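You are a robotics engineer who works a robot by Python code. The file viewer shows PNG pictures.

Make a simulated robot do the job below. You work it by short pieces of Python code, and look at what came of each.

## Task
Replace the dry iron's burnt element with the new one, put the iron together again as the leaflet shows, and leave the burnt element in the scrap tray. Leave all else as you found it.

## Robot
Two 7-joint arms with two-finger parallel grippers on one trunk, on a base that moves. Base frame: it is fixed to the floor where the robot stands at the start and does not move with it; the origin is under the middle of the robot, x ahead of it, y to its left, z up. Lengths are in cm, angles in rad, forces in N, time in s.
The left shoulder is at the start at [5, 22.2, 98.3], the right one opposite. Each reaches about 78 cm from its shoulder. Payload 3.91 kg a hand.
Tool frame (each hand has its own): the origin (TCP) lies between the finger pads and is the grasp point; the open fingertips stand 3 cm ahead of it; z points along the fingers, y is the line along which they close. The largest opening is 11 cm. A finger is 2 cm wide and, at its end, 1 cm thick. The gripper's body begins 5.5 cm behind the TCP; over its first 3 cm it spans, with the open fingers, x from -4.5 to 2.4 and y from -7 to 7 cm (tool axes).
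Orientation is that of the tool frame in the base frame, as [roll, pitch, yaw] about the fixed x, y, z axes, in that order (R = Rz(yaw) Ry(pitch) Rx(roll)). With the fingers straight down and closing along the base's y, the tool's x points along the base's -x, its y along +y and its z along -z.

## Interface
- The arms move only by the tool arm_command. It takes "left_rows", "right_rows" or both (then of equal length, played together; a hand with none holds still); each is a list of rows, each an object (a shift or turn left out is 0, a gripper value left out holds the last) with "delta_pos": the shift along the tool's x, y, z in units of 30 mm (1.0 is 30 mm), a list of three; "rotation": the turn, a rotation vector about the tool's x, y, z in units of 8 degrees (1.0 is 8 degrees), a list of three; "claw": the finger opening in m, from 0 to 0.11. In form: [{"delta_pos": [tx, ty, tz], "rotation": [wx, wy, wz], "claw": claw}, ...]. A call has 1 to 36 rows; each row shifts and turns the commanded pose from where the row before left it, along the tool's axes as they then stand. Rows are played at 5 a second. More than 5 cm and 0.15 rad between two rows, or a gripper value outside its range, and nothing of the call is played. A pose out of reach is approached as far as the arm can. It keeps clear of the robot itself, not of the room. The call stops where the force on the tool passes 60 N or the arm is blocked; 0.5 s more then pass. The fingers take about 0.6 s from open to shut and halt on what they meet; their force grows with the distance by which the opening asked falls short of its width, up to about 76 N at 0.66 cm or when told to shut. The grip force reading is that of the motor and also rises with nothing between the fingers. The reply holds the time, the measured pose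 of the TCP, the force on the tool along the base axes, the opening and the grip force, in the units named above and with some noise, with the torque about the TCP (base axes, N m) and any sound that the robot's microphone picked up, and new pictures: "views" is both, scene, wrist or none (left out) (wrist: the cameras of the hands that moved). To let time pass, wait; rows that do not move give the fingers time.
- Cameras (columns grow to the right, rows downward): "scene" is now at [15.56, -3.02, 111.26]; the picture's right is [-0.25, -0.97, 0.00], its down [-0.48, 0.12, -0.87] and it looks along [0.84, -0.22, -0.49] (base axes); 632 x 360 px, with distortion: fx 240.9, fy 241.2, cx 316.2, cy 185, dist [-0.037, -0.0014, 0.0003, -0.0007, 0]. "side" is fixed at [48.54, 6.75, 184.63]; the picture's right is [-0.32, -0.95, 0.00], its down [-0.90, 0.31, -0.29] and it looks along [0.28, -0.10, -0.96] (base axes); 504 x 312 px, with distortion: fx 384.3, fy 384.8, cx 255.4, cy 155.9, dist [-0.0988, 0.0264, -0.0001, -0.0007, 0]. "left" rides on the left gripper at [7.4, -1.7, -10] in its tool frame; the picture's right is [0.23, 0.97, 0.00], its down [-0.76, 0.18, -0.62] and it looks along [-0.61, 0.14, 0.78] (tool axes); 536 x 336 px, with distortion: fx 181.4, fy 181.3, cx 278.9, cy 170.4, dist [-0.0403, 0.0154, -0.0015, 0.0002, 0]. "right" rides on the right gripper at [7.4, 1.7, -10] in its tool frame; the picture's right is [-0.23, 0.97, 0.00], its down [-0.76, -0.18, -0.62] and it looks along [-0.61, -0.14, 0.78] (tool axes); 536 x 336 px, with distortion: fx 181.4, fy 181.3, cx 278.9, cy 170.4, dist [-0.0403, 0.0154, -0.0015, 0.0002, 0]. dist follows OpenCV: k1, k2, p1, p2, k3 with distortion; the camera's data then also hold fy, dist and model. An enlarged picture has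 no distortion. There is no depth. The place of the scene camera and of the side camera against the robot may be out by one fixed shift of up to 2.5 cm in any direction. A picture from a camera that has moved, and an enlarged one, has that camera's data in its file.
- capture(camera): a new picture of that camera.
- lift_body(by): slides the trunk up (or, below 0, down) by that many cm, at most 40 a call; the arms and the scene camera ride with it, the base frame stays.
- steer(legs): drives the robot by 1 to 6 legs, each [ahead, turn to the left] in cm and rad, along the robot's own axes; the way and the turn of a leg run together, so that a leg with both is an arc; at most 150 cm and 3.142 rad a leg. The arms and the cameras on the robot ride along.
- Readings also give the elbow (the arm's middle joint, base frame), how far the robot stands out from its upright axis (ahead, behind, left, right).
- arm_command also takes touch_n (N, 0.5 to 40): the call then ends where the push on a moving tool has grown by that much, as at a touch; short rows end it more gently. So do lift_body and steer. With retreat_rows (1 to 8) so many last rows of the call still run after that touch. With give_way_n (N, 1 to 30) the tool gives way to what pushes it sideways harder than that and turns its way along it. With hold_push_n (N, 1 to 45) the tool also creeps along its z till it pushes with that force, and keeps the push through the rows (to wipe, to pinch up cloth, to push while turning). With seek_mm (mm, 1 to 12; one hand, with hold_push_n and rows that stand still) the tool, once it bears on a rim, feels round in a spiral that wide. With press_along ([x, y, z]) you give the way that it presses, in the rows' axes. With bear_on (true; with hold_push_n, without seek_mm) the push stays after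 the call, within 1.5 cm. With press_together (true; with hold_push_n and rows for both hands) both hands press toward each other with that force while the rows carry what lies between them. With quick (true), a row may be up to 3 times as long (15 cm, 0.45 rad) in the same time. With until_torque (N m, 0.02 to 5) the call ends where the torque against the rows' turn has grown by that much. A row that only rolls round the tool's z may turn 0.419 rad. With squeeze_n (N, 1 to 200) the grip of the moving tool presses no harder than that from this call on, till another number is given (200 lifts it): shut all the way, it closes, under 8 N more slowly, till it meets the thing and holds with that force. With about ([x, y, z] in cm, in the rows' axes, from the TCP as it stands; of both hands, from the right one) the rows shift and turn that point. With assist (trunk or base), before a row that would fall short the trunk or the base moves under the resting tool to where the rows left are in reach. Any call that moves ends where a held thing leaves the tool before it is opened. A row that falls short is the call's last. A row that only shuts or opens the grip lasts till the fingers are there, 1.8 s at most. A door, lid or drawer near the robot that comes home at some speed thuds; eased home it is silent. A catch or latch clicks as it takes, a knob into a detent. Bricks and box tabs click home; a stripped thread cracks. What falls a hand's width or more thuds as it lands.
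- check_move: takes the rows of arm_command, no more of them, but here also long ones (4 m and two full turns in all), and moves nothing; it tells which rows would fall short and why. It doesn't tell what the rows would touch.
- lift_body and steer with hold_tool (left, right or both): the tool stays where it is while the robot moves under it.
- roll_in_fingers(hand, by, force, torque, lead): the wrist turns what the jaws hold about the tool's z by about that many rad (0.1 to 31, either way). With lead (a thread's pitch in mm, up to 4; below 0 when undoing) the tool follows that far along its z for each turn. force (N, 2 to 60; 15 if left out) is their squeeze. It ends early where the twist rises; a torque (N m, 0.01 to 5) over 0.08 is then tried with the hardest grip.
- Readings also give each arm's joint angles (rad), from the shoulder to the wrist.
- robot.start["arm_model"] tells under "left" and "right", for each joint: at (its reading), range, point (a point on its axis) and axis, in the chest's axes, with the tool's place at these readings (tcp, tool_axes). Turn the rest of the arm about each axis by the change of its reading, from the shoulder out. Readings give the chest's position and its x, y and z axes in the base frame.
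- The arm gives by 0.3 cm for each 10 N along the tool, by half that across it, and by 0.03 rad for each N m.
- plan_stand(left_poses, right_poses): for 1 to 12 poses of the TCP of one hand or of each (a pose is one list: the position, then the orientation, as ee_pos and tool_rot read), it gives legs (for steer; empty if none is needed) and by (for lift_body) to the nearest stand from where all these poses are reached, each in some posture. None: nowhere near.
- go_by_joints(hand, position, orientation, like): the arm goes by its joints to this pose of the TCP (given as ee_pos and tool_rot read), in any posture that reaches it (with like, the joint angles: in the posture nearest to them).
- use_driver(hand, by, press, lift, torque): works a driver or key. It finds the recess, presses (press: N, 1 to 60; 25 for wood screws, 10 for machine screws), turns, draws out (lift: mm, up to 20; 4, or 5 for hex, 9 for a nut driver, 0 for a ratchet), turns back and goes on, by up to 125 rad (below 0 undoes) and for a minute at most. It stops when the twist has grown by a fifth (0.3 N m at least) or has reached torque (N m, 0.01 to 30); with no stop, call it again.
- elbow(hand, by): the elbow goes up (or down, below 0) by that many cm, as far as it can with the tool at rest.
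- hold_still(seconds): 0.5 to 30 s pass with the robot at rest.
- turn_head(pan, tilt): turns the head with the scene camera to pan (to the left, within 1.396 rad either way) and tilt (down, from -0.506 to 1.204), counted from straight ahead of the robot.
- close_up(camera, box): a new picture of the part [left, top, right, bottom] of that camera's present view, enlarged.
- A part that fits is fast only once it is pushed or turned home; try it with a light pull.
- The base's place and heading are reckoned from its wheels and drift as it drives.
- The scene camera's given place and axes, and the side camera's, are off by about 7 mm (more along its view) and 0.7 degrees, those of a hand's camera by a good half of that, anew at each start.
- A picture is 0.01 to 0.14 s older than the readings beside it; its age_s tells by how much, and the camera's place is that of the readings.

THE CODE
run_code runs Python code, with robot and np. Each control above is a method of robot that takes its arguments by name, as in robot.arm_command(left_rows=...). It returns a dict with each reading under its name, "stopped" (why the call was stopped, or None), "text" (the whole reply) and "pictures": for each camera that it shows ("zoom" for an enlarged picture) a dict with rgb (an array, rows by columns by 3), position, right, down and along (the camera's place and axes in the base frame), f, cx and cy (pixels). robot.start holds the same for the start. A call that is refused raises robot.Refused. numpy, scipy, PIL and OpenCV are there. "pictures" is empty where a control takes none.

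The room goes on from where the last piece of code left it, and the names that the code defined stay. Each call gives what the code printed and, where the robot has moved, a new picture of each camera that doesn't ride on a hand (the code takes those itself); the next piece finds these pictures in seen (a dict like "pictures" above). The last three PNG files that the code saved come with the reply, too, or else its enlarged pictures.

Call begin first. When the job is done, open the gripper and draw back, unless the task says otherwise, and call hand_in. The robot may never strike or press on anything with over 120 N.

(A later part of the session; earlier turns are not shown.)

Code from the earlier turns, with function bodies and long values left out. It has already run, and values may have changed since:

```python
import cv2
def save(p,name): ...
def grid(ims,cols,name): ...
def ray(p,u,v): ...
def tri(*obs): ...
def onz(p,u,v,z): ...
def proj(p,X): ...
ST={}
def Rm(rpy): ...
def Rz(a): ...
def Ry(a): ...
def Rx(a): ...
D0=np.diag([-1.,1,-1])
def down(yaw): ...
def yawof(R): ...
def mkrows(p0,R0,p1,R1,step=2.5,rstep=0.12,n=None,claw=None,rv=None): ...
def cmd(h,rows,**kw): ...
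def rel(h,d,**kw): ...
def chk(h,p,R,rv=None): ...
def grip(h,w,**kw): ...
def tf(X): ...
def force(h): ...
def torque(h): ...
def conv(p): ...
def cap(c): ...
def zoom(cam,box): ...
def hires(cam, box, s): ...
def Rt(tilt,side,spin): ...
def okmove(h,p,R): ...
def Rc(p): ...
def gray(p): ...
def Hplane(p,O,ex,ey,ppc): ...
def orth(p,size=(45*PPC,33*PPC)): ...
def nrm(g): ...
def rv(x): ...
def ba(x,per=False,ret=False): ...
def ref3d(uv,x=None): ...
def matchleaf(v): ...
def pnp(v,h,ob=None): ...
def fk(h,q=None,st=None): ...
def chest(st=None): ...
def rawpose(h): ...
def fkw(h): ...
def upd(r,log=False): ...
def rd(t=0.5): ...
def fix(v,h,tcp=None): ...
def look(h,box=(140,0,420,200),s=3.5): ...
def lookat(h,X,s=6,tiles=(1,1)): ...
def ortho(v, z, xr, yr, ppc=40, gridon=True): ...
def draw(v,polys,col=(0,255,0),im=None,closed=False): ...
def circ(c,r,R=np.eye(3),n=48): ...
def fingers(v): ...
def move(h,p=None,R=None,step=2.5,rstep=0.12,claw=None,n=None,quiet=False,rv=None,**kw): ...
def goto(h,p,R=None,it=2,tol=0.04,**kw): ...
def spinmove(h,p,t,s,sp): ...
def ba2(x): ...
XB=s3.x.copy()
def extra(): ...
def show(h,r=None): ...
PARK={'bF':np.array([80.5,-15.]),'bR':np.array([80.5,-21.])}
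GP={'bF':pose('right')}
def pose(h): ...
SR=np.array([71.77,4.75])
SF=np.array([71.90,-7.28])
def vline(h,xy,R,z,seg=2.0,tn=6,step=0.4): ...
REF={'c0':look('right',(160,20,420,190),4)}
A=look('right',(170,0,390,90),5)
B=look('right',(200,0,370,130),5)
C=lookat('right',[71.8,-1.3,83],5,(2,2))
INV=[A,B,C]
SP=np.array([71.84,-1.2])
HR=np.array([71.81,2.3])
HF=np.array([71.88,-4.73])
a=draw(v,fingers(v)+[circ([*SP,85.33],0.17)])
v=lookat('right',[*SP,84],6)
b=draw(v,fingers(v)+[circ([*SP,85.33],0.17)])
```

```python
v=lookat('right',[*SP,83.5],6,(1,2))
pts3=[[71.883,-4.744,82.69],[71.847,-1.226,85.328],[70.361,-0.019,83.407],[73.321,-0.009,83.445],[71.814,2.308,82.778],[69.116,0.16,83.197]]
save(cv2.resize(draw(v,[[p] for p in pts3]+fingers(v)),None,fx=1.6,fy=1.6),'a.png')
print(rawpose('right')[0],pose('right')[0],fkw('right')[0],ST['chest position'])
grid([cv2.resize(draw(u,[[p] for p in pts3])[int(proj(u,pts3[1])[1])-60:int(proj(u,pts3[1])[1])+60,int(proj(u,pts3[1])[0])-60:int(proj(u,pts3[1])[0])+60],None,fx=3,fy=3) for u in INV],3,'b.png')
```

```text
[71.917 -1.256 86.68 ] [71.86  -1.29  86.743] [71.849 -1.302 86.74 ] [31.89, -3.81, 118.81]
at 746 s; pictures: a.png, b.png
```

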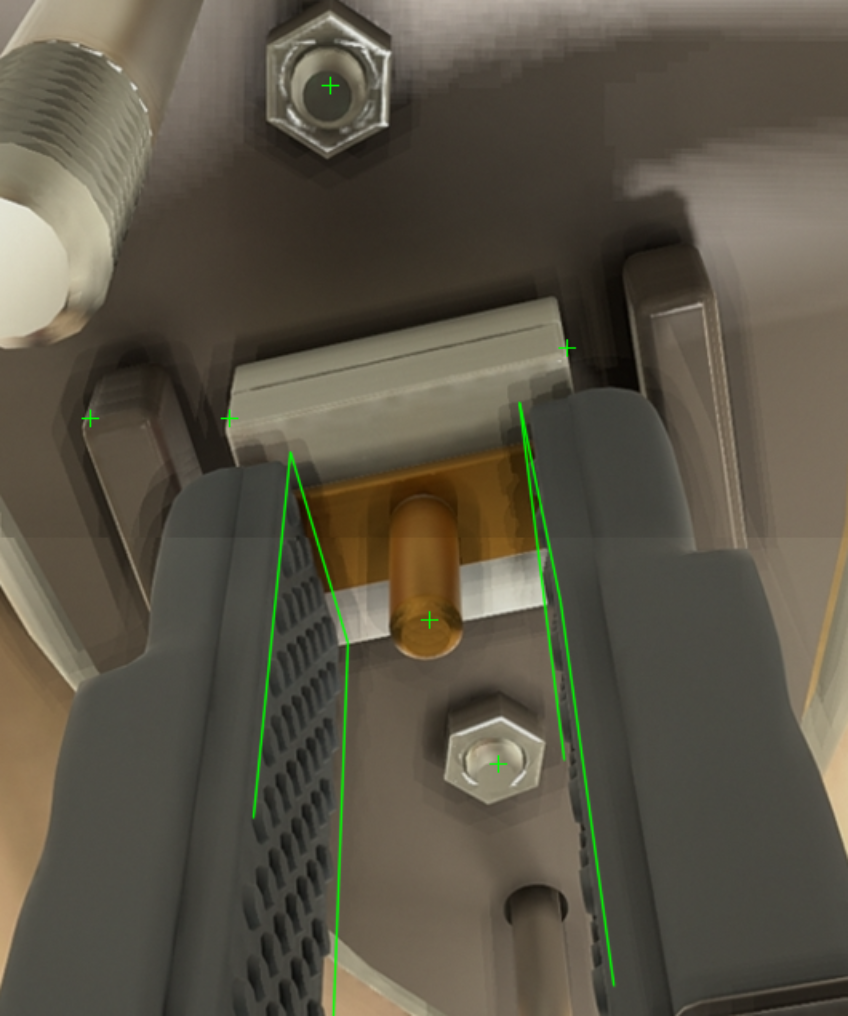

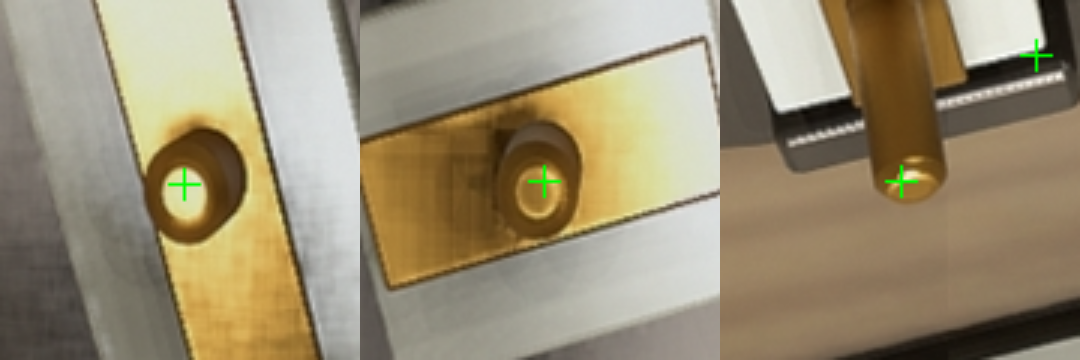

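```python
grip('right',0.9,squeeze_n=30);grip('right',0);rd();show('right')
GP['t0']=pose('right');REF['t0']=lookat('right',[*SP,83.5],6,(1,2))
for i in range(5):
    r=rel('right',[0,0,0.3],step=0.15,touch_n=10,quiet=True);rd();show('right')
    if r['stopped']: break
v=lookat('right',[*SP,85],6,(1,2));grid([REF['t0']['rgb'],v['rgb']],2,'a.png');save(zoom('scene',[280,205,400,295]),'c.png')
```

```text
right p [71.89 -1.22 86.79] yaw -1.557 z [-0.     0.007] F [-0.2  0.1 -0. ] T [-0.03 -0.01  0.02] w 0.98 g 0.2 el [ 66. -28. 117.] q7 -0.187
right p [71.85 -1.25 86.8 ] yaw -1.556 z [-0.003  0.006] F [-1.9 -0.3 -0. ] T [ 0.02 -0.03  0.01] w 0.45 g 35.1 el [ 65. -27. 116.] q7 -0.188
right p [71.85 -1.25 86.8 ] yaw -1.555 z [-0.003  0.006] F [-2.5 -0.5 -0. ] T [ 0.   -0.02 -0.02] w 0.45 g 34.6 el [ 65. -27. 116.] q7 -0.19
right p [71.88 -1.25 87.09] yaw -1.556 z [-0.002  0.004] F [ 0.8 -2.  -0.7] T [-0.07 -0.01 -0.01] w 0.45 g 34.9 el [ 66. -27. 117.] q7 -0.187 heard: pop
right p [71.83 -1.2  87.1 ] yaw -1.555 z [-0.002  0.006] F [-0.1 -0.7 -0.5] T [-0.03 -0.03  0.01] w 0.45 g 34.6 el [ 65. -27. 117.] q7 -0.187
right p [71.87 -1.23 87.36] yaw -1.555 z [-0.001  0.006] F [-0.1  0.1 -0.5] T [-0.01 -0.01  0.03] w 0.45 g 35.3 el [ 65. -27. 117.] q7 -0.187
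right p [71.8  -1.19 87.67] yaw -1.554 z [-0.001  0.006] F [-0.1  0.2 -0.5] T [-0.02 -0.    0.01] w 0.45 g 35.0 el [ 65. -28. 117.] q7 -0.185
right p [71.79 -1.22 87.99] yaw -1.556 z [-0.002  0.007] F [ 0.   0.3 -0.2] T [-0.    0.01  0.  ] w 0.45 g 35.0 el [ 65. -28. 117.] q7 -0.185
right p [71.83 -1.18 88.31] yaw -1.556 z [-0.002  0.007] F [ 0.4  0.1 -0.2] T [-0.03  0.03 -0.02] w 0.45 g 34.9 el [ 65. -28. 117.] q7 -0.185
at 755 s; pictures: scene, side, a.png, c.png
```

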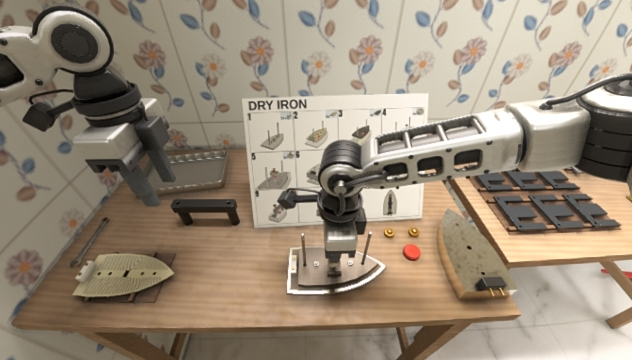

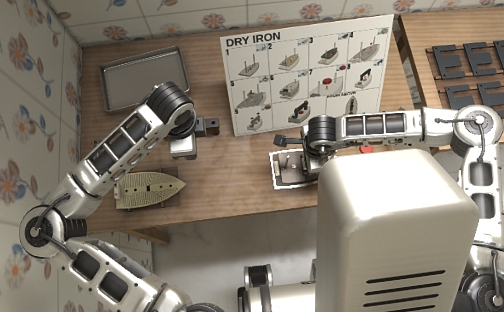

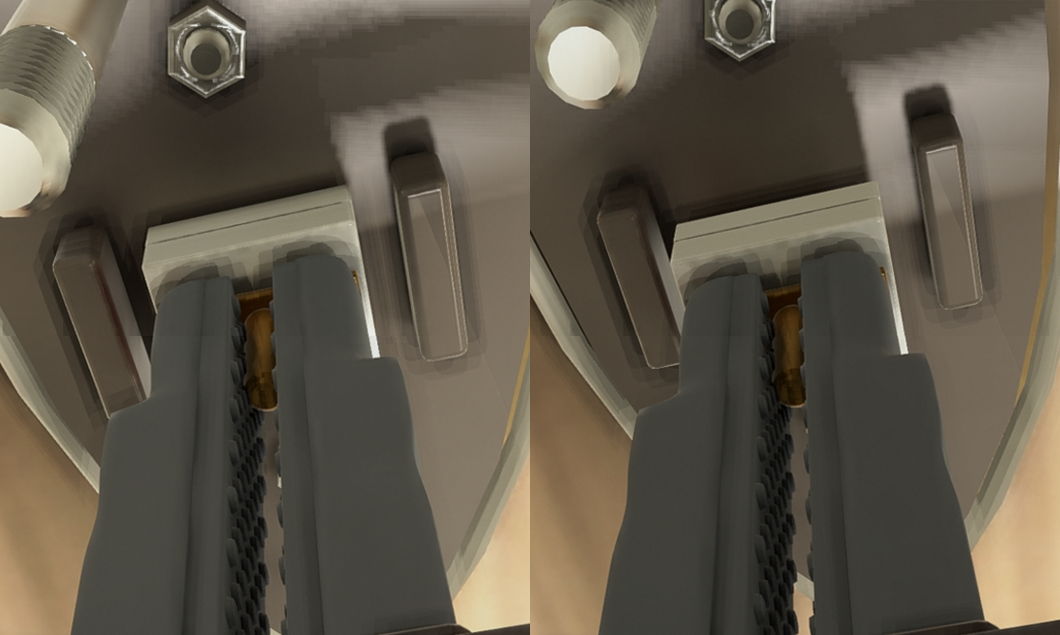

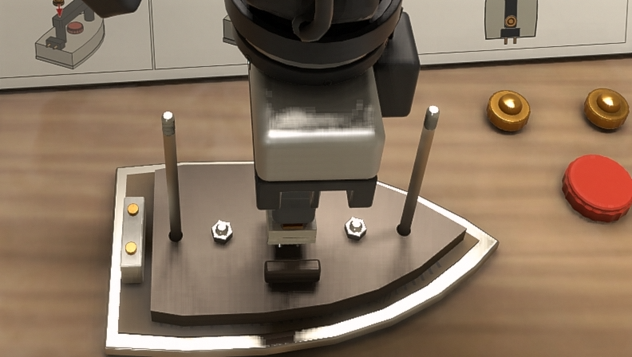

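```python
goto('right',[*SP,99],GP['t0'][1],it=0,step=1.5)
PARK['t']=np.array([68.5,-19.])
goto('right',[*PARK['t'],99],down(0),it=0)
goto('right',[*PARK['t'],85.8],down(0),it=1)
rel('right',[0,0,-1.6],step=0.1,touch_n=2.5);rd();show('right')
GP['t1']=pose('right')
grip('right',2.0);rd()
REF['t1']=lookat('right',[*PARK['t'],81],6,(1,1))
rel('right',[0,0,5],step=1);rel('right',[0,0,10])
# left camera looks at the right gripper
goto('right',[72,-6,101],down(0),it=0,claw=1.4);rd()
goto('left',[72,14,101],Rx(-1.0)@down(-np.pi/2),it=0,claw=11)
G1=lookat('left',[72,-6,106],3,(1,2));G1['o']=pose('right')
goto('right',[72,-6,101],down(-np.pi/2),it=0);rd()
G2=lookat('left',[72,-6,106],3,(1,2));G2['o']=pose('right')
grid([G1['rgb'],G2['rgb']],2,'a.png');save(REF['t1'],'b.png')
```

```text
right p [71.94 -1.29 98.99] yaw -1.557 z [-0.002  0.007] F [-0.1  0.3  0.3] T [-0.01 -0.01  0.03] w 0.45 g 34.7 el [ 65. -29. 123.] q7 -0.202
right p [ 68.54 -18.95  99.06] yaw -0.003 z [-0.    -0.005] F [ 0.1  0.3 -0. ] T [ 0.02  0.01 -0.03] w 0.45 g 34.6 el [ 54. -43. 121.] q7 -2.033
right p [ 68.41 -19.05  85.68] yaw -0.004 z [-0.003  0.005] F [ 0.4 -0.1 -0.2] T [-0.04 -0.01  0.02] w 0.45 g 35.0 el [ 56. -43. 116.] q7 -2.007
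right p [ 68.4  -18.98  84.53] yaw -0.003 z [-0.005  0.004] F [0.  0.3 0.1] T [-0.02  0.02  0.07] w 0.45 g 35.0 el [ 56. -42. 115.] q7 -2.005 STOP stopped in row 14 (right hand): the force on the tool changed by as much as was asked; the commanded pose now 
right p [ 68.47 -18.99  84.56] yaw -0.004 z [-0.002  0.005] F [-0.4 -0.1  0.5] T [-0.02  0.02 -0.03] w 0.45 g 34.4 el [ 56. -42. 115.] q7 -2.004
right p [ 68.41 -18.97  84.57] yaw -0.003 z [-0.002  0.006] F [ 0.   0.1 -0. ] T [-0.03 -0.04  0.03] w 2.04 g 0.0 el [ 56. -42. 115.] q7 -2.004
right p [ 68.34 -19.05  89.44] yaw -0.001 z [-0.002  0.005] F [ 0.8  0.7 -0.4] T [-0.02 -0.01  0.  ] w 2.04 g 0.1 el [ 55. -43. 117.] q7 -2.018
right p [ 68.21 -18.73  99.32] yaw -0.004 z [-0.002  0.004] F [0.4 0.4 0.1] T [ 0.02  0.   -0.02] w 2.04 g 0.1 el [ 54. -44. 121.] q7 -2.032
right p [ 72.35  -6.2  101.08] yaw 0.002 z [-0.002 -0.001] F [ 0.3 -0.1  0.2] T [ 0.06  0.   -0.01] w 1.46 g 0.1 el [ 63. -33. 123.] q7 -1.841
left p [ 72.09  14.06 101.05] yaw -1.568 z [ 0.007 -0.841] F [0.  0.1 0.1] T [ 0.02 -0.01  0.  ] w 11.01 g 0.1 el [ 51.  50. 111.] q7 -0.99
right p [ 71.87  -6.05 100.95] yaw -1.565 z [0.002 0.   ] F [-0.2 -0.2  0. ] T [-0.01 -0.    0.  ] w 1.46 g 0.1 el [ 62. -33. 124.] q7 -0.267
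at 782 s; pictures: scene, side, a.png, b.png
```

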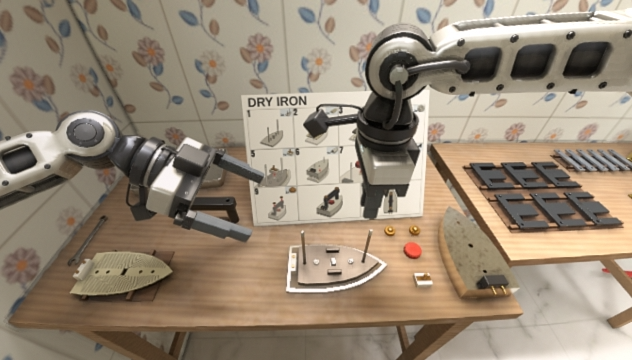

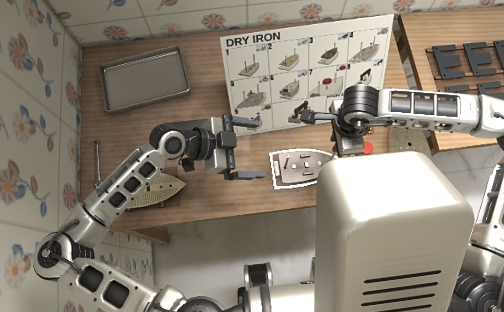

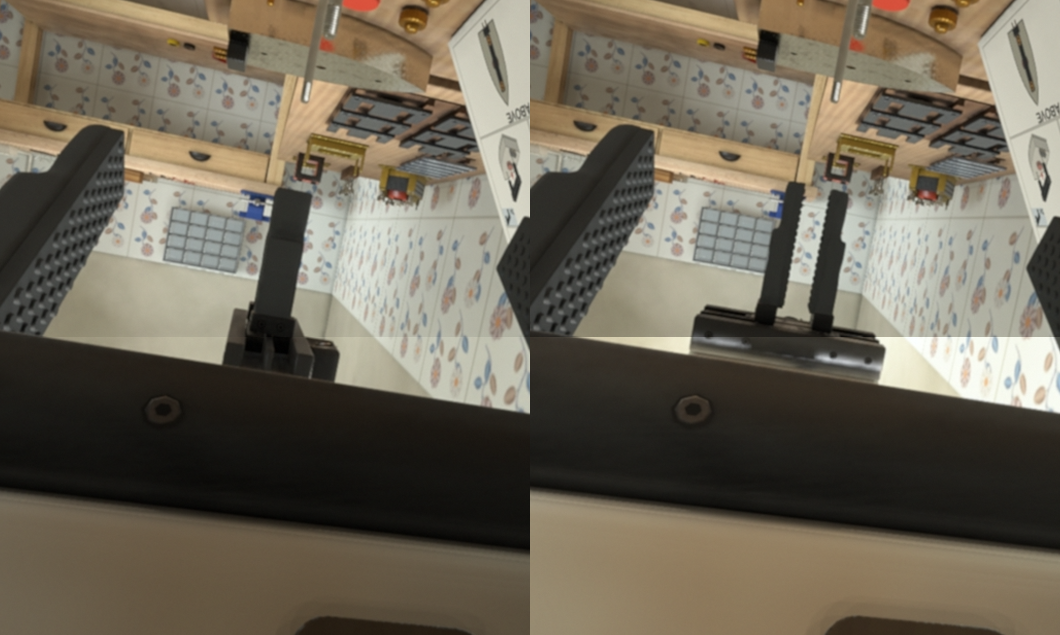

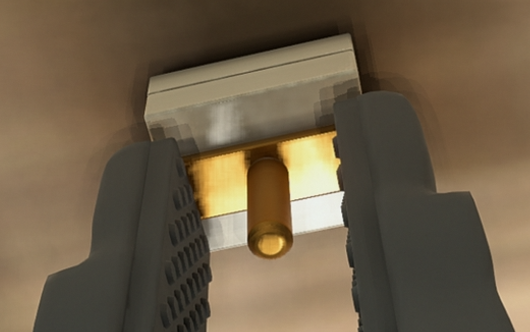

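```python
goto('left',[70,24,104],down(-np.pi/2),it=0)
goto('right',[76,-3,108],down(0),it=0)
upd(robot.turn_head(pan=-0.15,tilt=0.35));rd()
def toolview(v,h,plane):
    p,R=pose(h);ppc=30
    a=R[:,1] if plane=='y' else R[:,0]
    H=Hplane(v,p-a*11-R[:,2]*20,a,R[:,2],ppc)
    im=cv2.warpPerspective(v['rgb'],H,(22*ppc,24*ppc),flags=cv2.INTER_CUBIC|cv2.WARP_INVERSE_MAP);ov=im.copy()
    for i in range(23): cv2.line(ov,(i*ppc,0),(i*ppc,24*ppc),(0,255,255),1);cv2.putText(im,str(i-11),(i*ppc+2,12),0,0.4,(255,0,0),1)
    for i in range(25): cv2.line(ov,(0,i*ppc),(22*ppc,i*ppc),(0,255,255),1);cv2.putText(im,str(i-20),(2,i*ppc-2),0,0.4,(255,0,0),1)
    return cv2.addWeighted(im,0.8,ov,0.2,0)
def scfix(v):
    v['position']=v['position']+XB[0:3];M=Rc(v)@rv(XB[3:6]);v['right'],v['down'],v['along']=M[:,0],M[:,1],M[:,2];return v
goto('right',[80,-3,113],down(-0.15),it=0)
a=scfix(hires('scene',(220,60,420,270),3));print(a['position']);a=toolview(a,'right','y')
goto('right',[80,-3,113],down(-0.15-np.pi/2),it=0)
b=toolview(scfix(hires('scene',(220,60,420,270),3)),'right','x')
grid([a,b],2,'a.png')
upd(robot.turn_head(pan=0,tilt=0.75));rd()
```

```text
left p [ 70.04  23.93 104.02] yaw -1.577 z [-0.003 -0.003] F [ 0.1  0.3 -0.2] T [-0.01  0.01  0.01] w 11.01 g 0.0 el [ 56.  49. 118.] q7 -0.466
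right p [ 76.01  -2.88 108.  ] yaw -0.008 z [0.001 0.002] F [-0.3 -0.2 -0.3] T [ 0.02 -0.01  0.02] w 1.46 g 0.1 el [ 64. -29. 125.] q7 -1.923
right p [ 79.75  -3.12 113.03] yaw -0.142 z [-0.002  0.003] F [ 0.  -0.  -0.2] T [-0.02 -0.01 -0.02] w 1.46 g 0.1 el [ 64. -27. 127.] q7 -1.944
[ 47.81    0.53  131.753]
right p [ 80.21  -2.95 113.05] yaw -1.726 z [-0.001  0.001] F [ 0.3  0.  -0.1] T [-0.    0.01 -0.02] w 1.46 g 0.0 el [ 64. -26. 130.] q7 -0.403
at 798 s; pictures: scene, side, a.png
```

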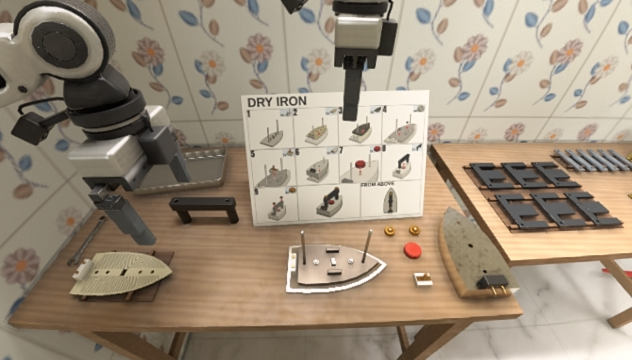

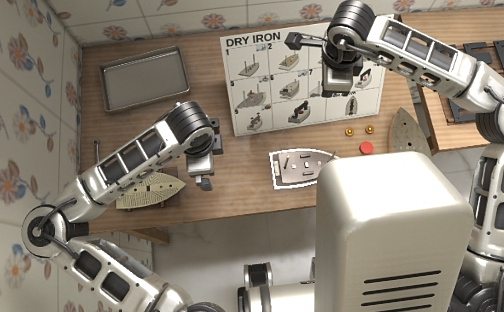

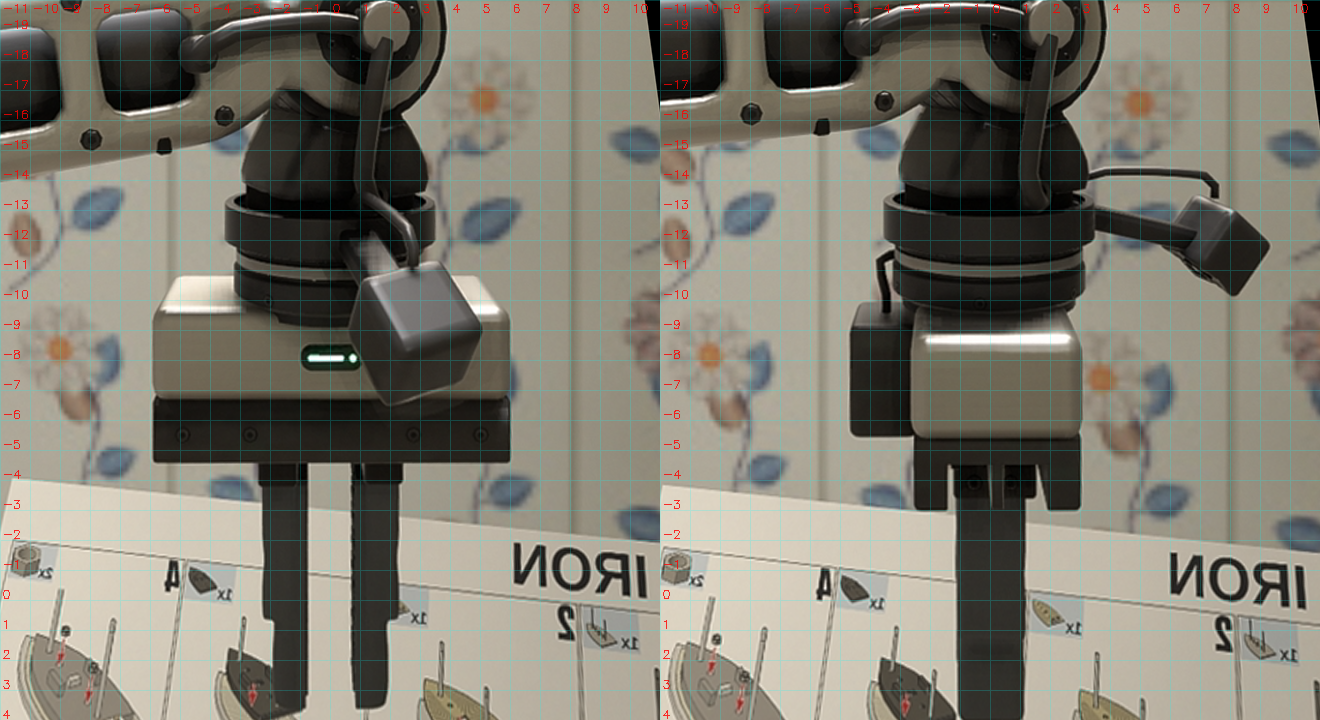

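```python
def gboxes(w,h='right'):
    s=1 if h=='right' else -1
    B=[((-2.45,2.45),(-max(5.6,w/2+1.5),max(5.6,w/2+1.5)),(-10.4,-5.45)),((-4.55,-2.4),(-2.2,2.2),(-10.3,-5.9)),((-3.6,3.6),(-3.6,3.6),(-22,-10)),
       ((6.0,9.9),tuple(sorted((s*0.0,s*3.9))),(-13,-8.9)),((3,7),tuple(sorted((s*0.2,s*2.4))),(-13.5,-11))]
    for k in(1,-1):
        B.append(((-1.05,1.05),tuple(sorted((k*w/2,k*(w/2+1.1)))),(0.3,3.0)));B.append(((-1.1,1.1),tuple(sorted((k*w/2,k*(w/2+1.55)))),(-5.5,0.4)))
    return np.array(B)
def boxpts(x,y,z,d=0.15):
    g=np.meshgrid(*[np.linspace(a,b,max(2,int((b-a)/d)+1)) for a,b in(x,y,z)]);return np.c_[[a.ravel() for a in g]].T
def obst():
    O=[(np.array([[*S,z] for S in(SR,SF) for z in np.arange(82,92.45,0.15)]),0.3)]
    O.append((np.r_[boxpts((69.05,69.75),(-2.6,0.2),(82,83.27)),boxpts((73.95,74.65),(-2.6,0.2),(82,83.27)),boxpts((70.9,72.75),(-1.8,-0.6),(82,82.9)),boxpts((69.8,73.8),(6.4,7.7),(82,82.9),0.3)],0.0))
    return O
OB=obst()
def clear(p,R,w,h='right',O=None):
    B=gboxes(w,h);out=[]
    for P,r in (O or OB):
        Q=(P-p)@R
        d=np.maximum(B[None,:,:,0]-Q[:,None],Q[:,None]-B[None,:,:,1])
        dd=np.linalg.norm(np.maximum(d,0),axis=2)+np.minimum(d.max(2),0)
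        out.append(dd.min()-r)
    return out
ZP=81.95
def nutpose(N,yaw,th,zlow,off=0.35):
    R=Rz(yaw)@Ry(-th)@D0;s=1 if th>0 else -1
    corner=np.array([N[0],N[1],zlow])+Rz(yaw)@np.array([-s*off,0,0])
    return corner-R@np.array([s*1.0,0,3.0]),R
for N,nm in((HR,'rear'),(HF,'front')):
    print(nm,'yaw deg',list(range(-180,181,15)))
    for th in(-0.6,-0.5,-0.42,-0.35,-0.3,0.3,0.35,0.42,0.5,0.6):
        print(th,' '.join('%4.1f'%min(clear(*nutpose(N,np.radians(y),th,ZP+0.08),1.6)) for y in range(-180,181,15)))
```

```text
rear yaw deg [-180, -165, -150, -135, -120, -105, -90, -75, -60, -45, -30, -15, 0, 15, 30, 45, 60, 75, 90, 105, 120, 135, 150, 165, 180]
-0.6 -0.2  0.2 -0.1  0.1 -0.9 -0.8 -1.1 -0.9 -0.8  0.1 -0.1  0.2 -0.1 -0.3 -0.5 -0.9 -0.8 -0.3 -0.4 -0.4 -0.7 -0.9 -0.5 -0.3 -0.2
-0.5 -0.2  0.1 -0.1 -0.0  0.2 -0.1 -0.5 -0.1  0.3  0.0 -0.1  0.1 -0.2 -0.3 -0.5 -0.9 -0.8 -1.0 -1.1 -1.0 -0.8 -0.9 -0.5 -0.3 -0.2
-0.42 -0.2 -0.2 -0.1 -0.1  0.3  0.2  0.4  0.1  0.3 -0.1 -0.1 -0.1 -0.2 -0.3 -0.7 -1.1 -1.4 -1.6 -1.6 -1.6 -1.4 -1.1 -0.7 -0.3 -0.2
-0.35 -0.3 -0.3 -0.1 -0.2  0.2  0.5  0.9  0.5  0.3 -0.1 -0.1 -0.3 -0.3 -0.8 -1.2 -1.6 -1.9 -2.1 -2.2 -2.1 -1.9 -1.6 -1.3 -0.8 -0.3
-0.3 -0.7 -0.3 -0.1 -0.2  0.2  0.5  0.8  0.5  0.2 -0.1 -0.1 -0.3 -0.6 -1.1 -1.6 -2.0 -2.2 -2.3 -2.3 -2.3 -2.2 -2.0 -1.7 -1.2 -0.7
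0.3 -0.6 -1.1 -1.6 -2.0 -2.2 -2.3 -2.3 -2.3 -2.2 -2.0 -1.7 -1.2 -0.7 -0.3 -0.4 -0.7 -0.5 -0.3 -0.2 -0.8 -0.4 -0.6 -0.4 -0.3 -0.6
0.35 -0.3 -0.8 -1.2 -1.6 -1.9 -2.1 -2.2 -2.1 -1.9 -1.6 -1.3 -0.8 -0.3 -0.3 -0.4 -0.4 -0.0  0.2 -0.2 -0.4  0.0 -0.3 -0.4 -0.3 -0.3
0.42 -0.2 -0.3 -0.7 -1.1 -1.4 -1.6 -1.6 -1.6 -1.4 -1.1 -0.7 -0.3 -0.2 -0.2 -0.2 -0.1  0.3  0.5 -0.1  0.2  0.3 -0.1 -0.1 -0.1 -0.2
0.5 -0.2 -0.3 -0.5 -0.9 -0.8 -1.0 -1.1 -1.0 -0.8 -0.9 -0.5 -0.3 -0.2  0.1 -0.1 -0.0  0.2 -0.1  0.3 -0.0  0.3  0.0 -0.1  0.1 -0.2
0.6 -0.1 -0.3 -0.5 -0.9 -0.9 -1.1 -1.0 -1.1 -0.9 -0.9 -0.5 -0.3 -0.2  0.2 -0.1  0.1 -0.9 -0.8 -1.0 -0.9 -0.8  0.1 -0.1  0.2 -0.1
front yaw deg [-180, -165, -150, -135, -120, -105, -90, -75, -60, -45, -30, -15, 0, 15, 30, 45, 60, 75, 90, 105, 120, 135, 150, 165, 180]
-0.6 -0.1 -0.2 -0.4 -0.8 -0.8 -0.4 -0.5 -0.4 -0.8 -0.9 -0.5 -0.2 -0.1  0.3  0.0  0.1 -1.0 -0.8 -1.2 -0.8 -0.9  0.2 -0.0  0.3 -0.1
-0.5 -0.1 -0.2 -0.4 -0.8 -0.9 -1.1 -1.2 -1.1 -0.9 -0.9 -0.5 -0.2 -0.1  0.1  0.0  0.0  0.2 -0.1 -0.6 -0.2  0.2  0.1 -0.0  0.1 -0.1
-0.42 -0.1 -0.3 -0.7 -1.2 -1.5 -1.7 -1.7 -1.7 -1.5 -1.2 -0.8 -0.3 -0.1 -0.1  0.0 -0.0  0.4  0.1  0.3  0.0  0.4 -0.0 -0.0 -0.1 -0.1
-0.35 -0.3 -0.8 -1.3 -1.7 -2.0 -2.2 -2.3 -2.2 -2.0 -1.7 -1.3 -0.8 -0.3 -0.2  0.0 -0.1  0.3  0.6  0.9  0.6  0.3 -0.1 -0.0 -0.2 -0.3
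-0.3 -0.6 -1.2 -1.7 -2.1 -2.3 -2.3 -2.4 -2.3 -2.3 -2.1 -1.7 -1.2 -0.7 -0.2  0.0 -0.1  0.3  0.6  0.9  0.6  0.3 -0.1 -0.0 -0.2 -0.6
0.3 -0.7 -0.2 -0.3 -0.6 -0.4 -0.2 -0.2 -0.7 -0.4 -0.6 -0.3 -0.2 -0.6 -1.2 -1.7 -2.1 -2.3 -2.3 -2.4 -2.3 -2.3 -2.1 -1.7 -1.2 -0.7
0.35 -0.3 -0.2 -0.3 -0.3  0.1  0.3 -0.2 -0.3  0.1 -0.3 -0.3 -0.2 -0.3 -0.8 -1.3 -1.7 -2.0 -2.2 -2.3 -2.2 -2.0 -1.7 -1.3 -0.8 -0.3
0.42 -0.1 -0.1 -0.1 -0.0  0.4  0.6  0.0  0.3  0.4 -0.0 -0.1 -0.1 -0.1 -0.3 -0.7 -1.2 -1.5 -1.7 -1.7 -1.7 -1.5 -1.2 -0.8 -0.3 -0.1
0.5 -0.1  0.1  0.0  0.0  0.2 -0.1  0.2 -0.1  0.2  0.1 -0.0  0.1 -0.1 -0.2 -0.4 -0.8 -0.9 -1.1 -1.2 -1.1 -0.9 -0.9 -0.5 -0.2 -0.1
0.6 -0.1  0.3  0.0  0.1 -1.0 -0.8 -1.0 -0.8 -0.9  0.2 -0.0  0.3 -0.1 -0.2 -0.4 -0.8 -1.0 -1.0 -0.9 -1.0 -1.0 -0.9 -0.5 -0.2 -0.1
at 798 s; pictures: none, as the robot has not moved
```

```python
def clear2(p,R,w,h='right'):
    B=gboxes(w,h);P,r=OB[0];Q=(P-p)@R
    d=np.maximum(B[None,:,:,0]-Q[:,None],Q[:,None]-B[None,:,:,1]);dd=np.linalg.norm(np.maximum(d,0),axis=2)+np.minimum(d.max(2),0)
    return dd[:,:5].min()-r,dd[:,5:].min()-r,clear(p,R,w,h)[1]
for th in(-0.15,-0.2,-0.25,-0.3):
  for off in(0.45,0.6,0.8):
    print(th,off,' | '.join('%d: '%y+' '.join('%4.2f'%c for c in clear2(*nutpose(HR,np.radians(y),th,ZP+0.08,off),1.5)) for y in (-130,-120,-105,-90)))
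```

```text
-0.15 0.45 -130: -0.14 -0.02 1.14 | -120: 0.11 0.23 1.06 | -105: 0.36 0.48 1.09 | -90: 0.45 0.83 1.41
-0.15 0.6 -130: 0.01 0.13 1.11 | -120: 0.26 0.38 1.05 | -105: 0.51 0.63 0.99 | -90: 0.60 0.95 1.27
-0.15 0.8 -130: 0.21 0.33 0.95 | -120: 0.45 0.58 1.05 | -105: 0.71 0.83 0.87 | -90: 0.80 1.11 1.07
-0.2 0.45 -130: 0.30 -0.01 1.14 | -120: 0.55 0.24 1.05 | -105: 0.80 0.50 1.04 | -90: 0.90 0.84 1.34
-0.2 0.6 -130: 0.45 0.14 1.07 | -120: 0.70 0.39 1.05 | -105: 0.95 0.65 0.94 | -90: 1.05 0.96 1.19
-0.2 0.8 -130: 0.65 0.34 0.91 | -120: 0.90 0.59 1.05 | -105: 1.15 0.85 0.84 | -90: 1.25 1.13 1.00
-0.25 0.45 -130: 0.75 0.02 1.14 | -120: 1.00 0.27 1.05 | -105: 1.26 0.53 0.99 | -90: 1.35 0.86 1.26
-0.25 0.6 -130: 0.90 0.17 1.02 | -120: 1.15 0.42 1.05 | -105: 1.41 0.67 0.91 | -90: 1.50 0.98 1.12
-0.25 0.8 -130: 1.10 0.37 0.87 | -120: 1.35 0.62 1.02 | -105: 1.61 0.87 0.82 | -90: 1.70 1.15 0.93
-0.3 0.45 -130: 1.20 0.04 1.09 | -120: 1.45 0.29 1.05 | -105: 1.53 0.55 0.95 | -90: 1.80 0.88 1.18
-0.3 0.6 -130: 1.35 0.19 0.98 | -120: 1.60 0.44 1.05 | -105: 1.39 0.70 0.87 | -90: 1.68 1.00 1.04
-0.3 0.8 -130: 1.50 0.39 0.83 | -120: 1.80 0.64 0.97 | -105: 1.20 0.90 0.79 | -90: 1.49 1.17 0.85
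at 798 s; pictures: none, as the robot has not moved
```

```python
def hexpoly(c,z,ang,r=0.577): return [np.array([c[0]+r*np.cos(ang+k*np.pi/3),c[1]+r*np.sin(ang+k*np.pi/3),z]) for k in range(7)]
p,R=nutpose(HR,np.radians(-102),-0.2,ZP+0.1,0.6)
goto('right',p+[0,0,14],R,it=0,claw=1.6)
goto('right',p+[0,0,4],R,step=1,touch_n=4,it=1)
goto('right',p+[0,0,1.2],R,step=0.5,touch_n=3)
v=lookat('right',[*HR,82.45],6);a=draw(v,fingers(v)+[hexpoly(HR,82.45,np.radians(18))])
save(cv2.resize(a,None,fx=2,fy=2),'a.png');save(zoom('scene',[280,185,400,295]),'c.png')
```

```text
right p [71.61  2.06 99.24] yaw -1.777 z [0.037 0.195] F [ 0.  -0.   0.2] T [-0.01  0.01  0.02] w 1.62 g 0.0 el [ 65. -29. 124.] q7 0.045
right p [71.76  2.01 89.1 ] yaw -1.776 z [0.038 0.186] F [-0.2  0.   0.1] T [-0.01  0.01 -0.04] w 1.62 g 0.1 el [ 65. -28. 119.] q7 0.072
right p [71.78  2.04 86.37] yaw -1.785 z [0.04  0.194] F [-0.1  0.1  0.2] T [0.03 0.02 0.  ] w 1.62 g 0.0 el [ 66. -27. 117.] q7 0.084
at 810 s; pictures: scene, side, a.png, c.png
```

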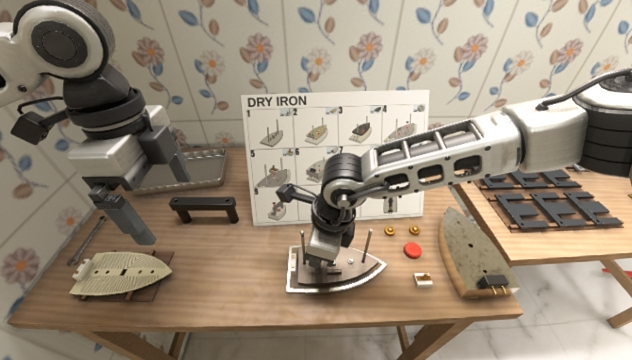

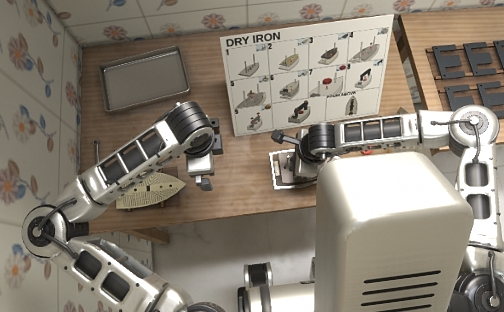

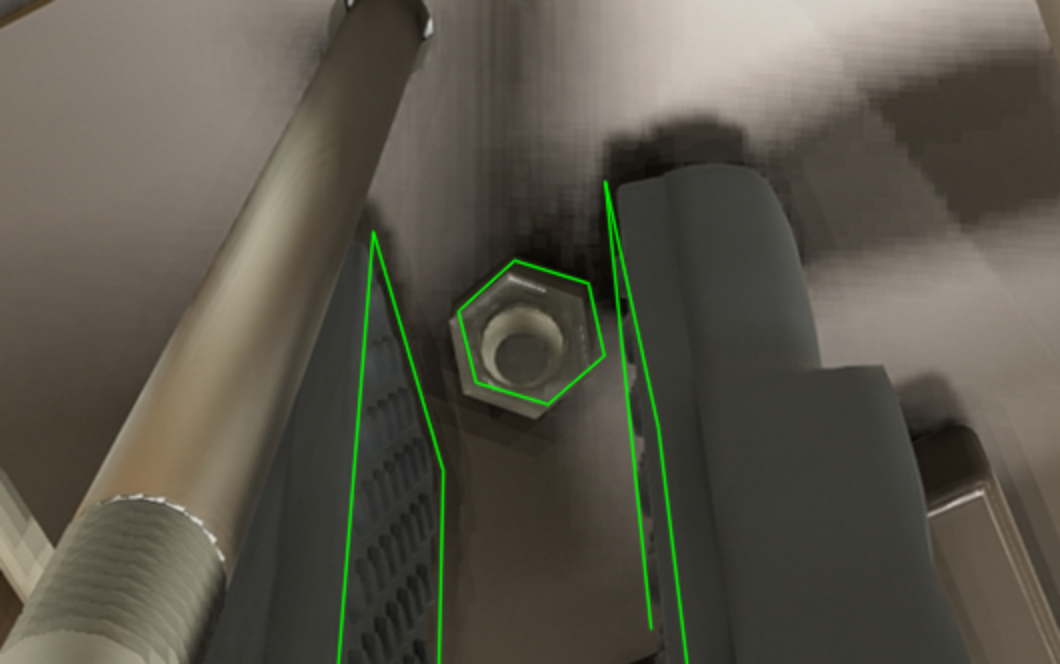

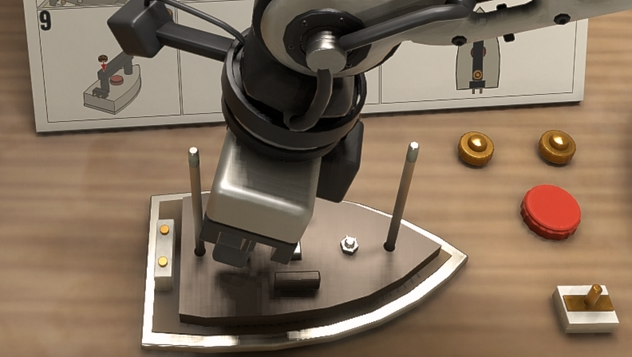

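```python
def lowcorner(h,s=-1):
    p,R=pose(h);return p+R@np.array([s*1.0,0,3.0])
grid([ortho(u,z,(70.8,72.8),(1.3,3.3),160) for z in(82.45,82.6) for u in INV+[v]],4,'b.png')
HR=np.array([71.77,2.28])
p,R=nutpose(HR,np.radians(-102),-0.2,ZP+0.1,0.6)
goto('right',p+[0,0,0.7],R,step=0.3,touch_n=3,it=1)
rel('right',[0,0,-1.2],step=0.06,touch_n=2.5);rd();show('right');print(lowcorner('right'))
v=lookat('right',[*HR,82.45],6);a=draw(v,fingers(v)+[hexpoly(HR,82.5,np.radians(18))])
save(cv2.resize(a,None,fx=2,fy=2),'a.png')
```

```text
right p [71.7   2.09 85.89] yaw -1.785 z [0.04  0.196] F [0.2 0.2 0.1] T [ 0.   -0.02 -0.01] w 1.62 g 0.0 el [ 65. -28. 117.] q7 0.087
right p [71.77  2.11 85.31] yaw -1.785 z [0.041 0.195] F [-0.2  0.2 -0.9] T [-0.01  0.02 -0.05] w 1.62 g 0.1 el [ 66. -27. 116.] q7 0.086 STOP stopped in row 11 (right hand): the force on the tool changed by as much as was asked; the commanded pose now 
right p [71.79  2.08 85.33] yaw -1.785 z [0.041 0.194] F [-0.  -0.   0.1] T [-0.    0.02 -0.02] w 1.62 g 0.0 el [ 66. -27. 116.] q7 0.086
[71.701  1.707 82.187]
at 816 s; pictures: scene, side, b.png, a.png
```

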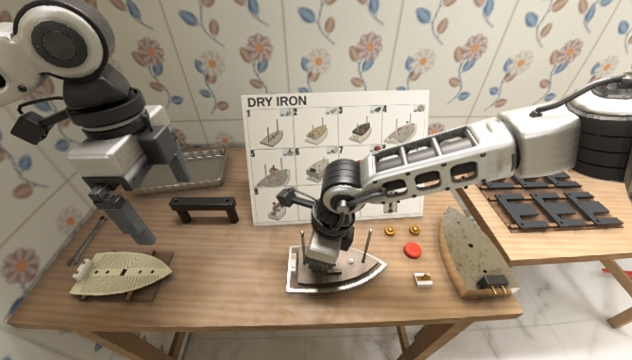

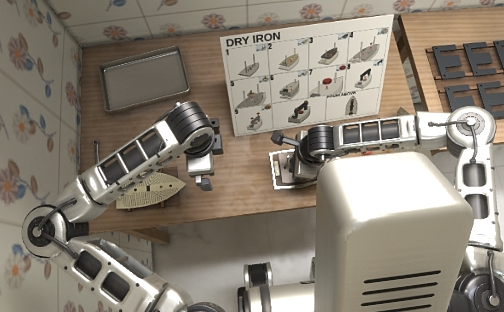

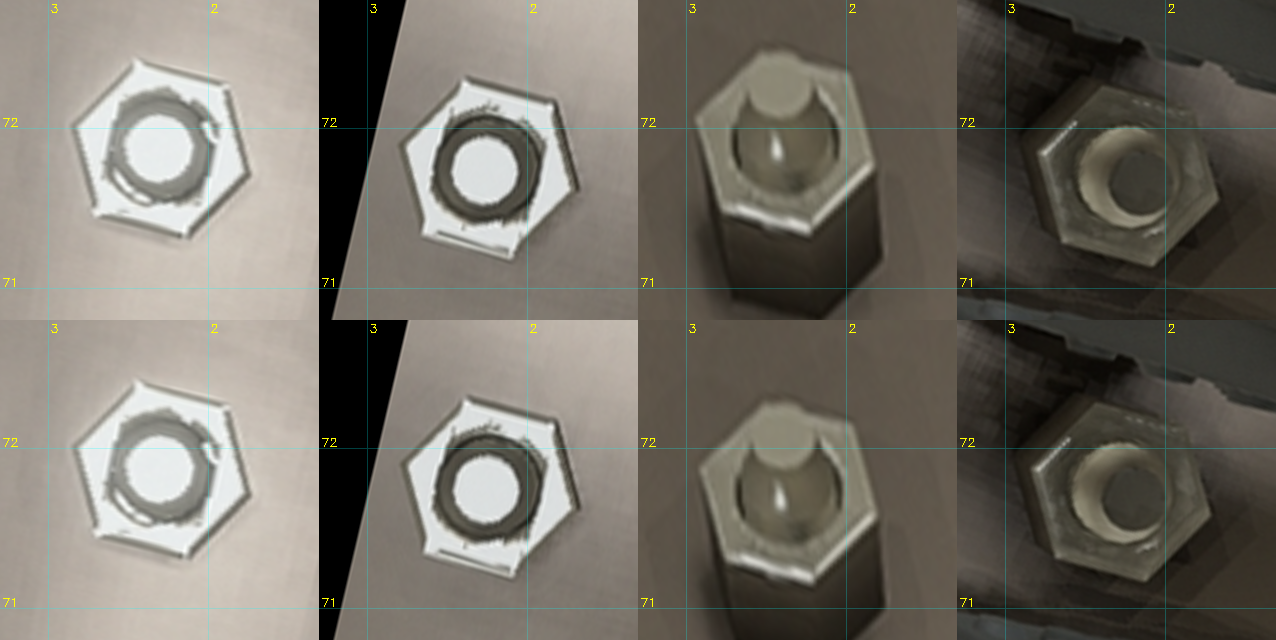

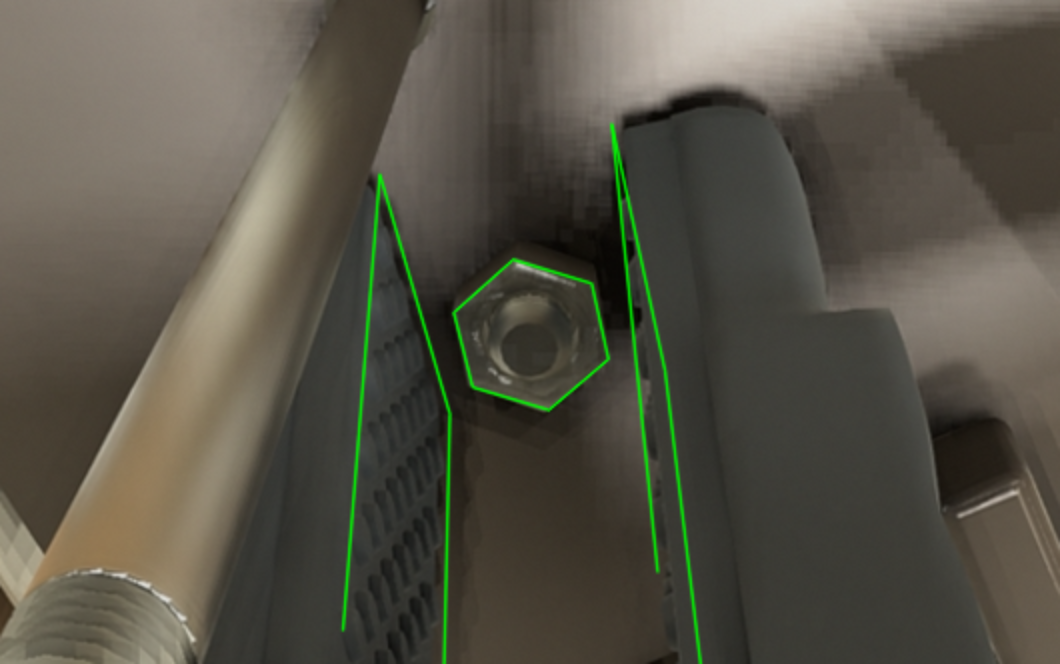

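```python
rel('right',[0,0,0.3],step=0.15);rd()
rel('right',[0,0,-0.8],step=0.06,touch_n=4);rd();show('right');print(lowcorner('right'))
for i in range(2):
    rel('right',[0,0,-0.1]);rd();show('right');print(lowcorner('right'))
rel('right',[0,0,0.3]);rd()
```

```text
right p [71.75  2.21 85.58] yaw -1.786 z [0.04  0.196] F [ 0.2  0.6 -0.5] T [0.   0.03 0.  ] w 1.62 g 0.0 el [ 65. -27. 117.] q7 0.087
right p [71.81  2.11 85.34] yaw -1.786 z [0.041 0.195] F [ 0.5  0.6 -0.1] T [0.   0.04 0.  ] w 1.59 g 0.1 el [ 65. -27. 116.] q7 0.086 STOP stopped in row 10 (right hand): the force on the tool changed by as much as was asked; the commanded pose now 
right p [71.82  2.12 85.34] yaw -1.786 z [0.041 0.195] F [-0.1  0.4  0.4] T [-0.02  0.02  0.02] w 1.6 g 0.0 el [ 65. -27. 116.] q7 0.086
[71.73   1.746 82.201]
right p [71.78  2.12 85.35] yaw -1.784 z [0.042 0.195] F [ 1.2 -0.4  2.4] T [-0.02 -0.07 -0.01] w 1.6 g 0.4 el [ 65. -27. 116.] q7 0.087
right p [71.73  2.11 85.31] yaw -1.785 z [0.042 0.194] F [ 1.  -0.   1.9] T [-0.02 -0.07  0.02] w 1.6 g 0.4 el [ 65. -27. 116.] q7 0.091
[71.646  1.735 82.173]
right p [71.74  2.14 85.37] yaw -1.784 z [0.042 0.196] F [-0.9 -0.5  4.9] T [-0.05 -0.   -0.02] w 1.6 g 0.3 el [ 65. -27. 116.] q7 0.089
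right p [71.77  2.11 85.37] yaw -1.786 z [0.042 0.195] F [ 0.1 -0.3  4.7] T [-0.06 -0.03 -0.03] w 1.6 g 0.5 el [ 65. -27. 116.] q7 0.089
[71.691  1.735 82.231]
right p [71.81  2.08 85.33] yaw -1.785 z [0.039 0.193] F [-0.4  0.3  1.5] T [-0.03  0.03  0.  ] w 1.62 g 0.0 el [ 65. -27. 116.] q7 0.084
at 822 s; pictures: scene, side
```

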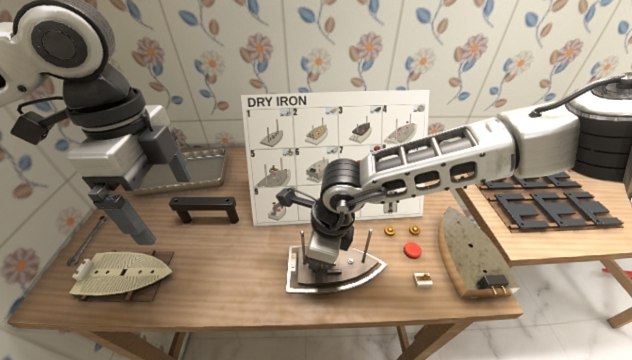

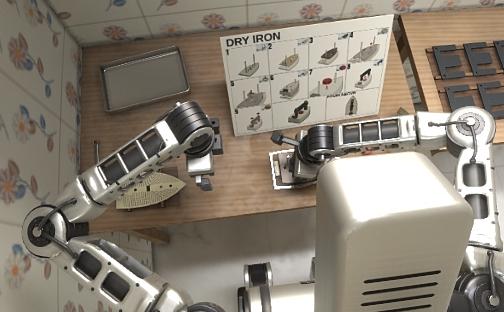

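```python
cmd('right',mkrows(np.zeros(3),pose('right')[1],np.array([0,0,0.13]),pose('right')[1]));rd();show('right');print(lowcorner('right'))
grip('right',0,squeeze_n=60);rd();show('right')
def turn_about(h,c,ang,dz=0,n=None,**kw):
    p,R=pose(h);n=n or max(1,int(np.ceil(abs(ang)/0.1)));rows=[];c=np.array([c[0],c[1],0.])
    for i in range(n):
        p1=c+Rz(ang/n)@(p-c)+[0,0,dz/n];R1=Rz(ang/n)@R
        rows+=mkrows(p,R,p1,R1,n=1);p,R=p1,R1
    return cmd(h,rows,**kw)
v0=lookat('right',[*HR,82.45],6,(1,2))
for i in range(6):
    r=turn_about('right',HR,0.02,until_torque=0.25);rd();show('right')
    if abs(torque('right')[2])>0.2 or r['stopped']: break
v=lookat('right',[*HR,82.45],6,(1,2))
mk=lambda v:draw(v,[hexpoly(HR,82.53,np.radians(18)),[[71.88,-4.74,82.75]],circ([*SR,82.03],0.36)])
grid([mk(v0),mk(v)],2,'a.png');save(zoom('scene',[280,185,400,295]),'c.png')
```

```text
right p [71.85  2.17 85.51] yaw -1.786 z [0.041 0.195] F [0. 0. 0.] T [ 0.   -0.01 -0.03] w 1.63 g 0.0 el [ 66. -27. 116.] q7 0.084
[71.76   1.8   82.372]
right p [71.76  2.2  85.51] yaw -1.787 z [0.039 0.195] F [-0.4 -0.1 -0. ] T [-0.07 -0.01 -0.01] w 0.88 g 54.5 el [ 66. -27. 116.] q7 0.086
right p [71.77  2.19 85.51] yaw -1.787 z [0.039 0.195] F [-0.2 -0.3 -0.2] T [-0.02  0.03 -0.02] w 0.88 g 54.4 el [ 66. -27. 116.] q7 0.087
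right p [71.71  2.17 85.47] yaw -1.761 z [0.033 0.194] F [-0.1  0.  -0. ] T [ 0.08  0.08 -0.01] w 0.88 g 54.2 el [ 66. -27. 116.] q7 0.054
right p [71.77  2.13 85.46] yaw -1.745 z [0.03  0.195] F [-0.1  0.  -0.4] T [-0.02  0.09 -0.01] w 0.88 g 54.5 el [ 66. -27. 116.] q7 0.03
right p [71.74  2.21 85.49] yaw -1.727 z [0.025 0.196] F [-0.3  0.4 -3.4] T [0.01 0.   0.02] w 0.88 g 54.4 el [ 66. -27. 116.] q7 0.007
right p [71.72  2.21 85.5 ] yaw -1.704 z [0.027 0.196] F [-0.3 -0.9 -3.6] T [0.   0.12 0.01] w 0.88 g 55.5 el [ 66. -27. 116.] q7 -0.012
right p [71.72  2.19 85.49] yaw -1.686 z [0.023 0.195] F [ 2.  -0.3 -3.9] T [-0.04  0.04 -0.01] w 0.88 g 54.3 el [ 66. -27. 116.] q7 -0.035
right p [71.73  2.23 85.53] yaw -1.669 z [0.021 0.196] F [ 2.6 -0.  -4. ] T [ 0.04 -0.03  0.04] w 0.88 g 54.5 el [ 66. -27. 116.] q7 -0.054
at 832 s; pictures: scene, side, a.png, c.png
```

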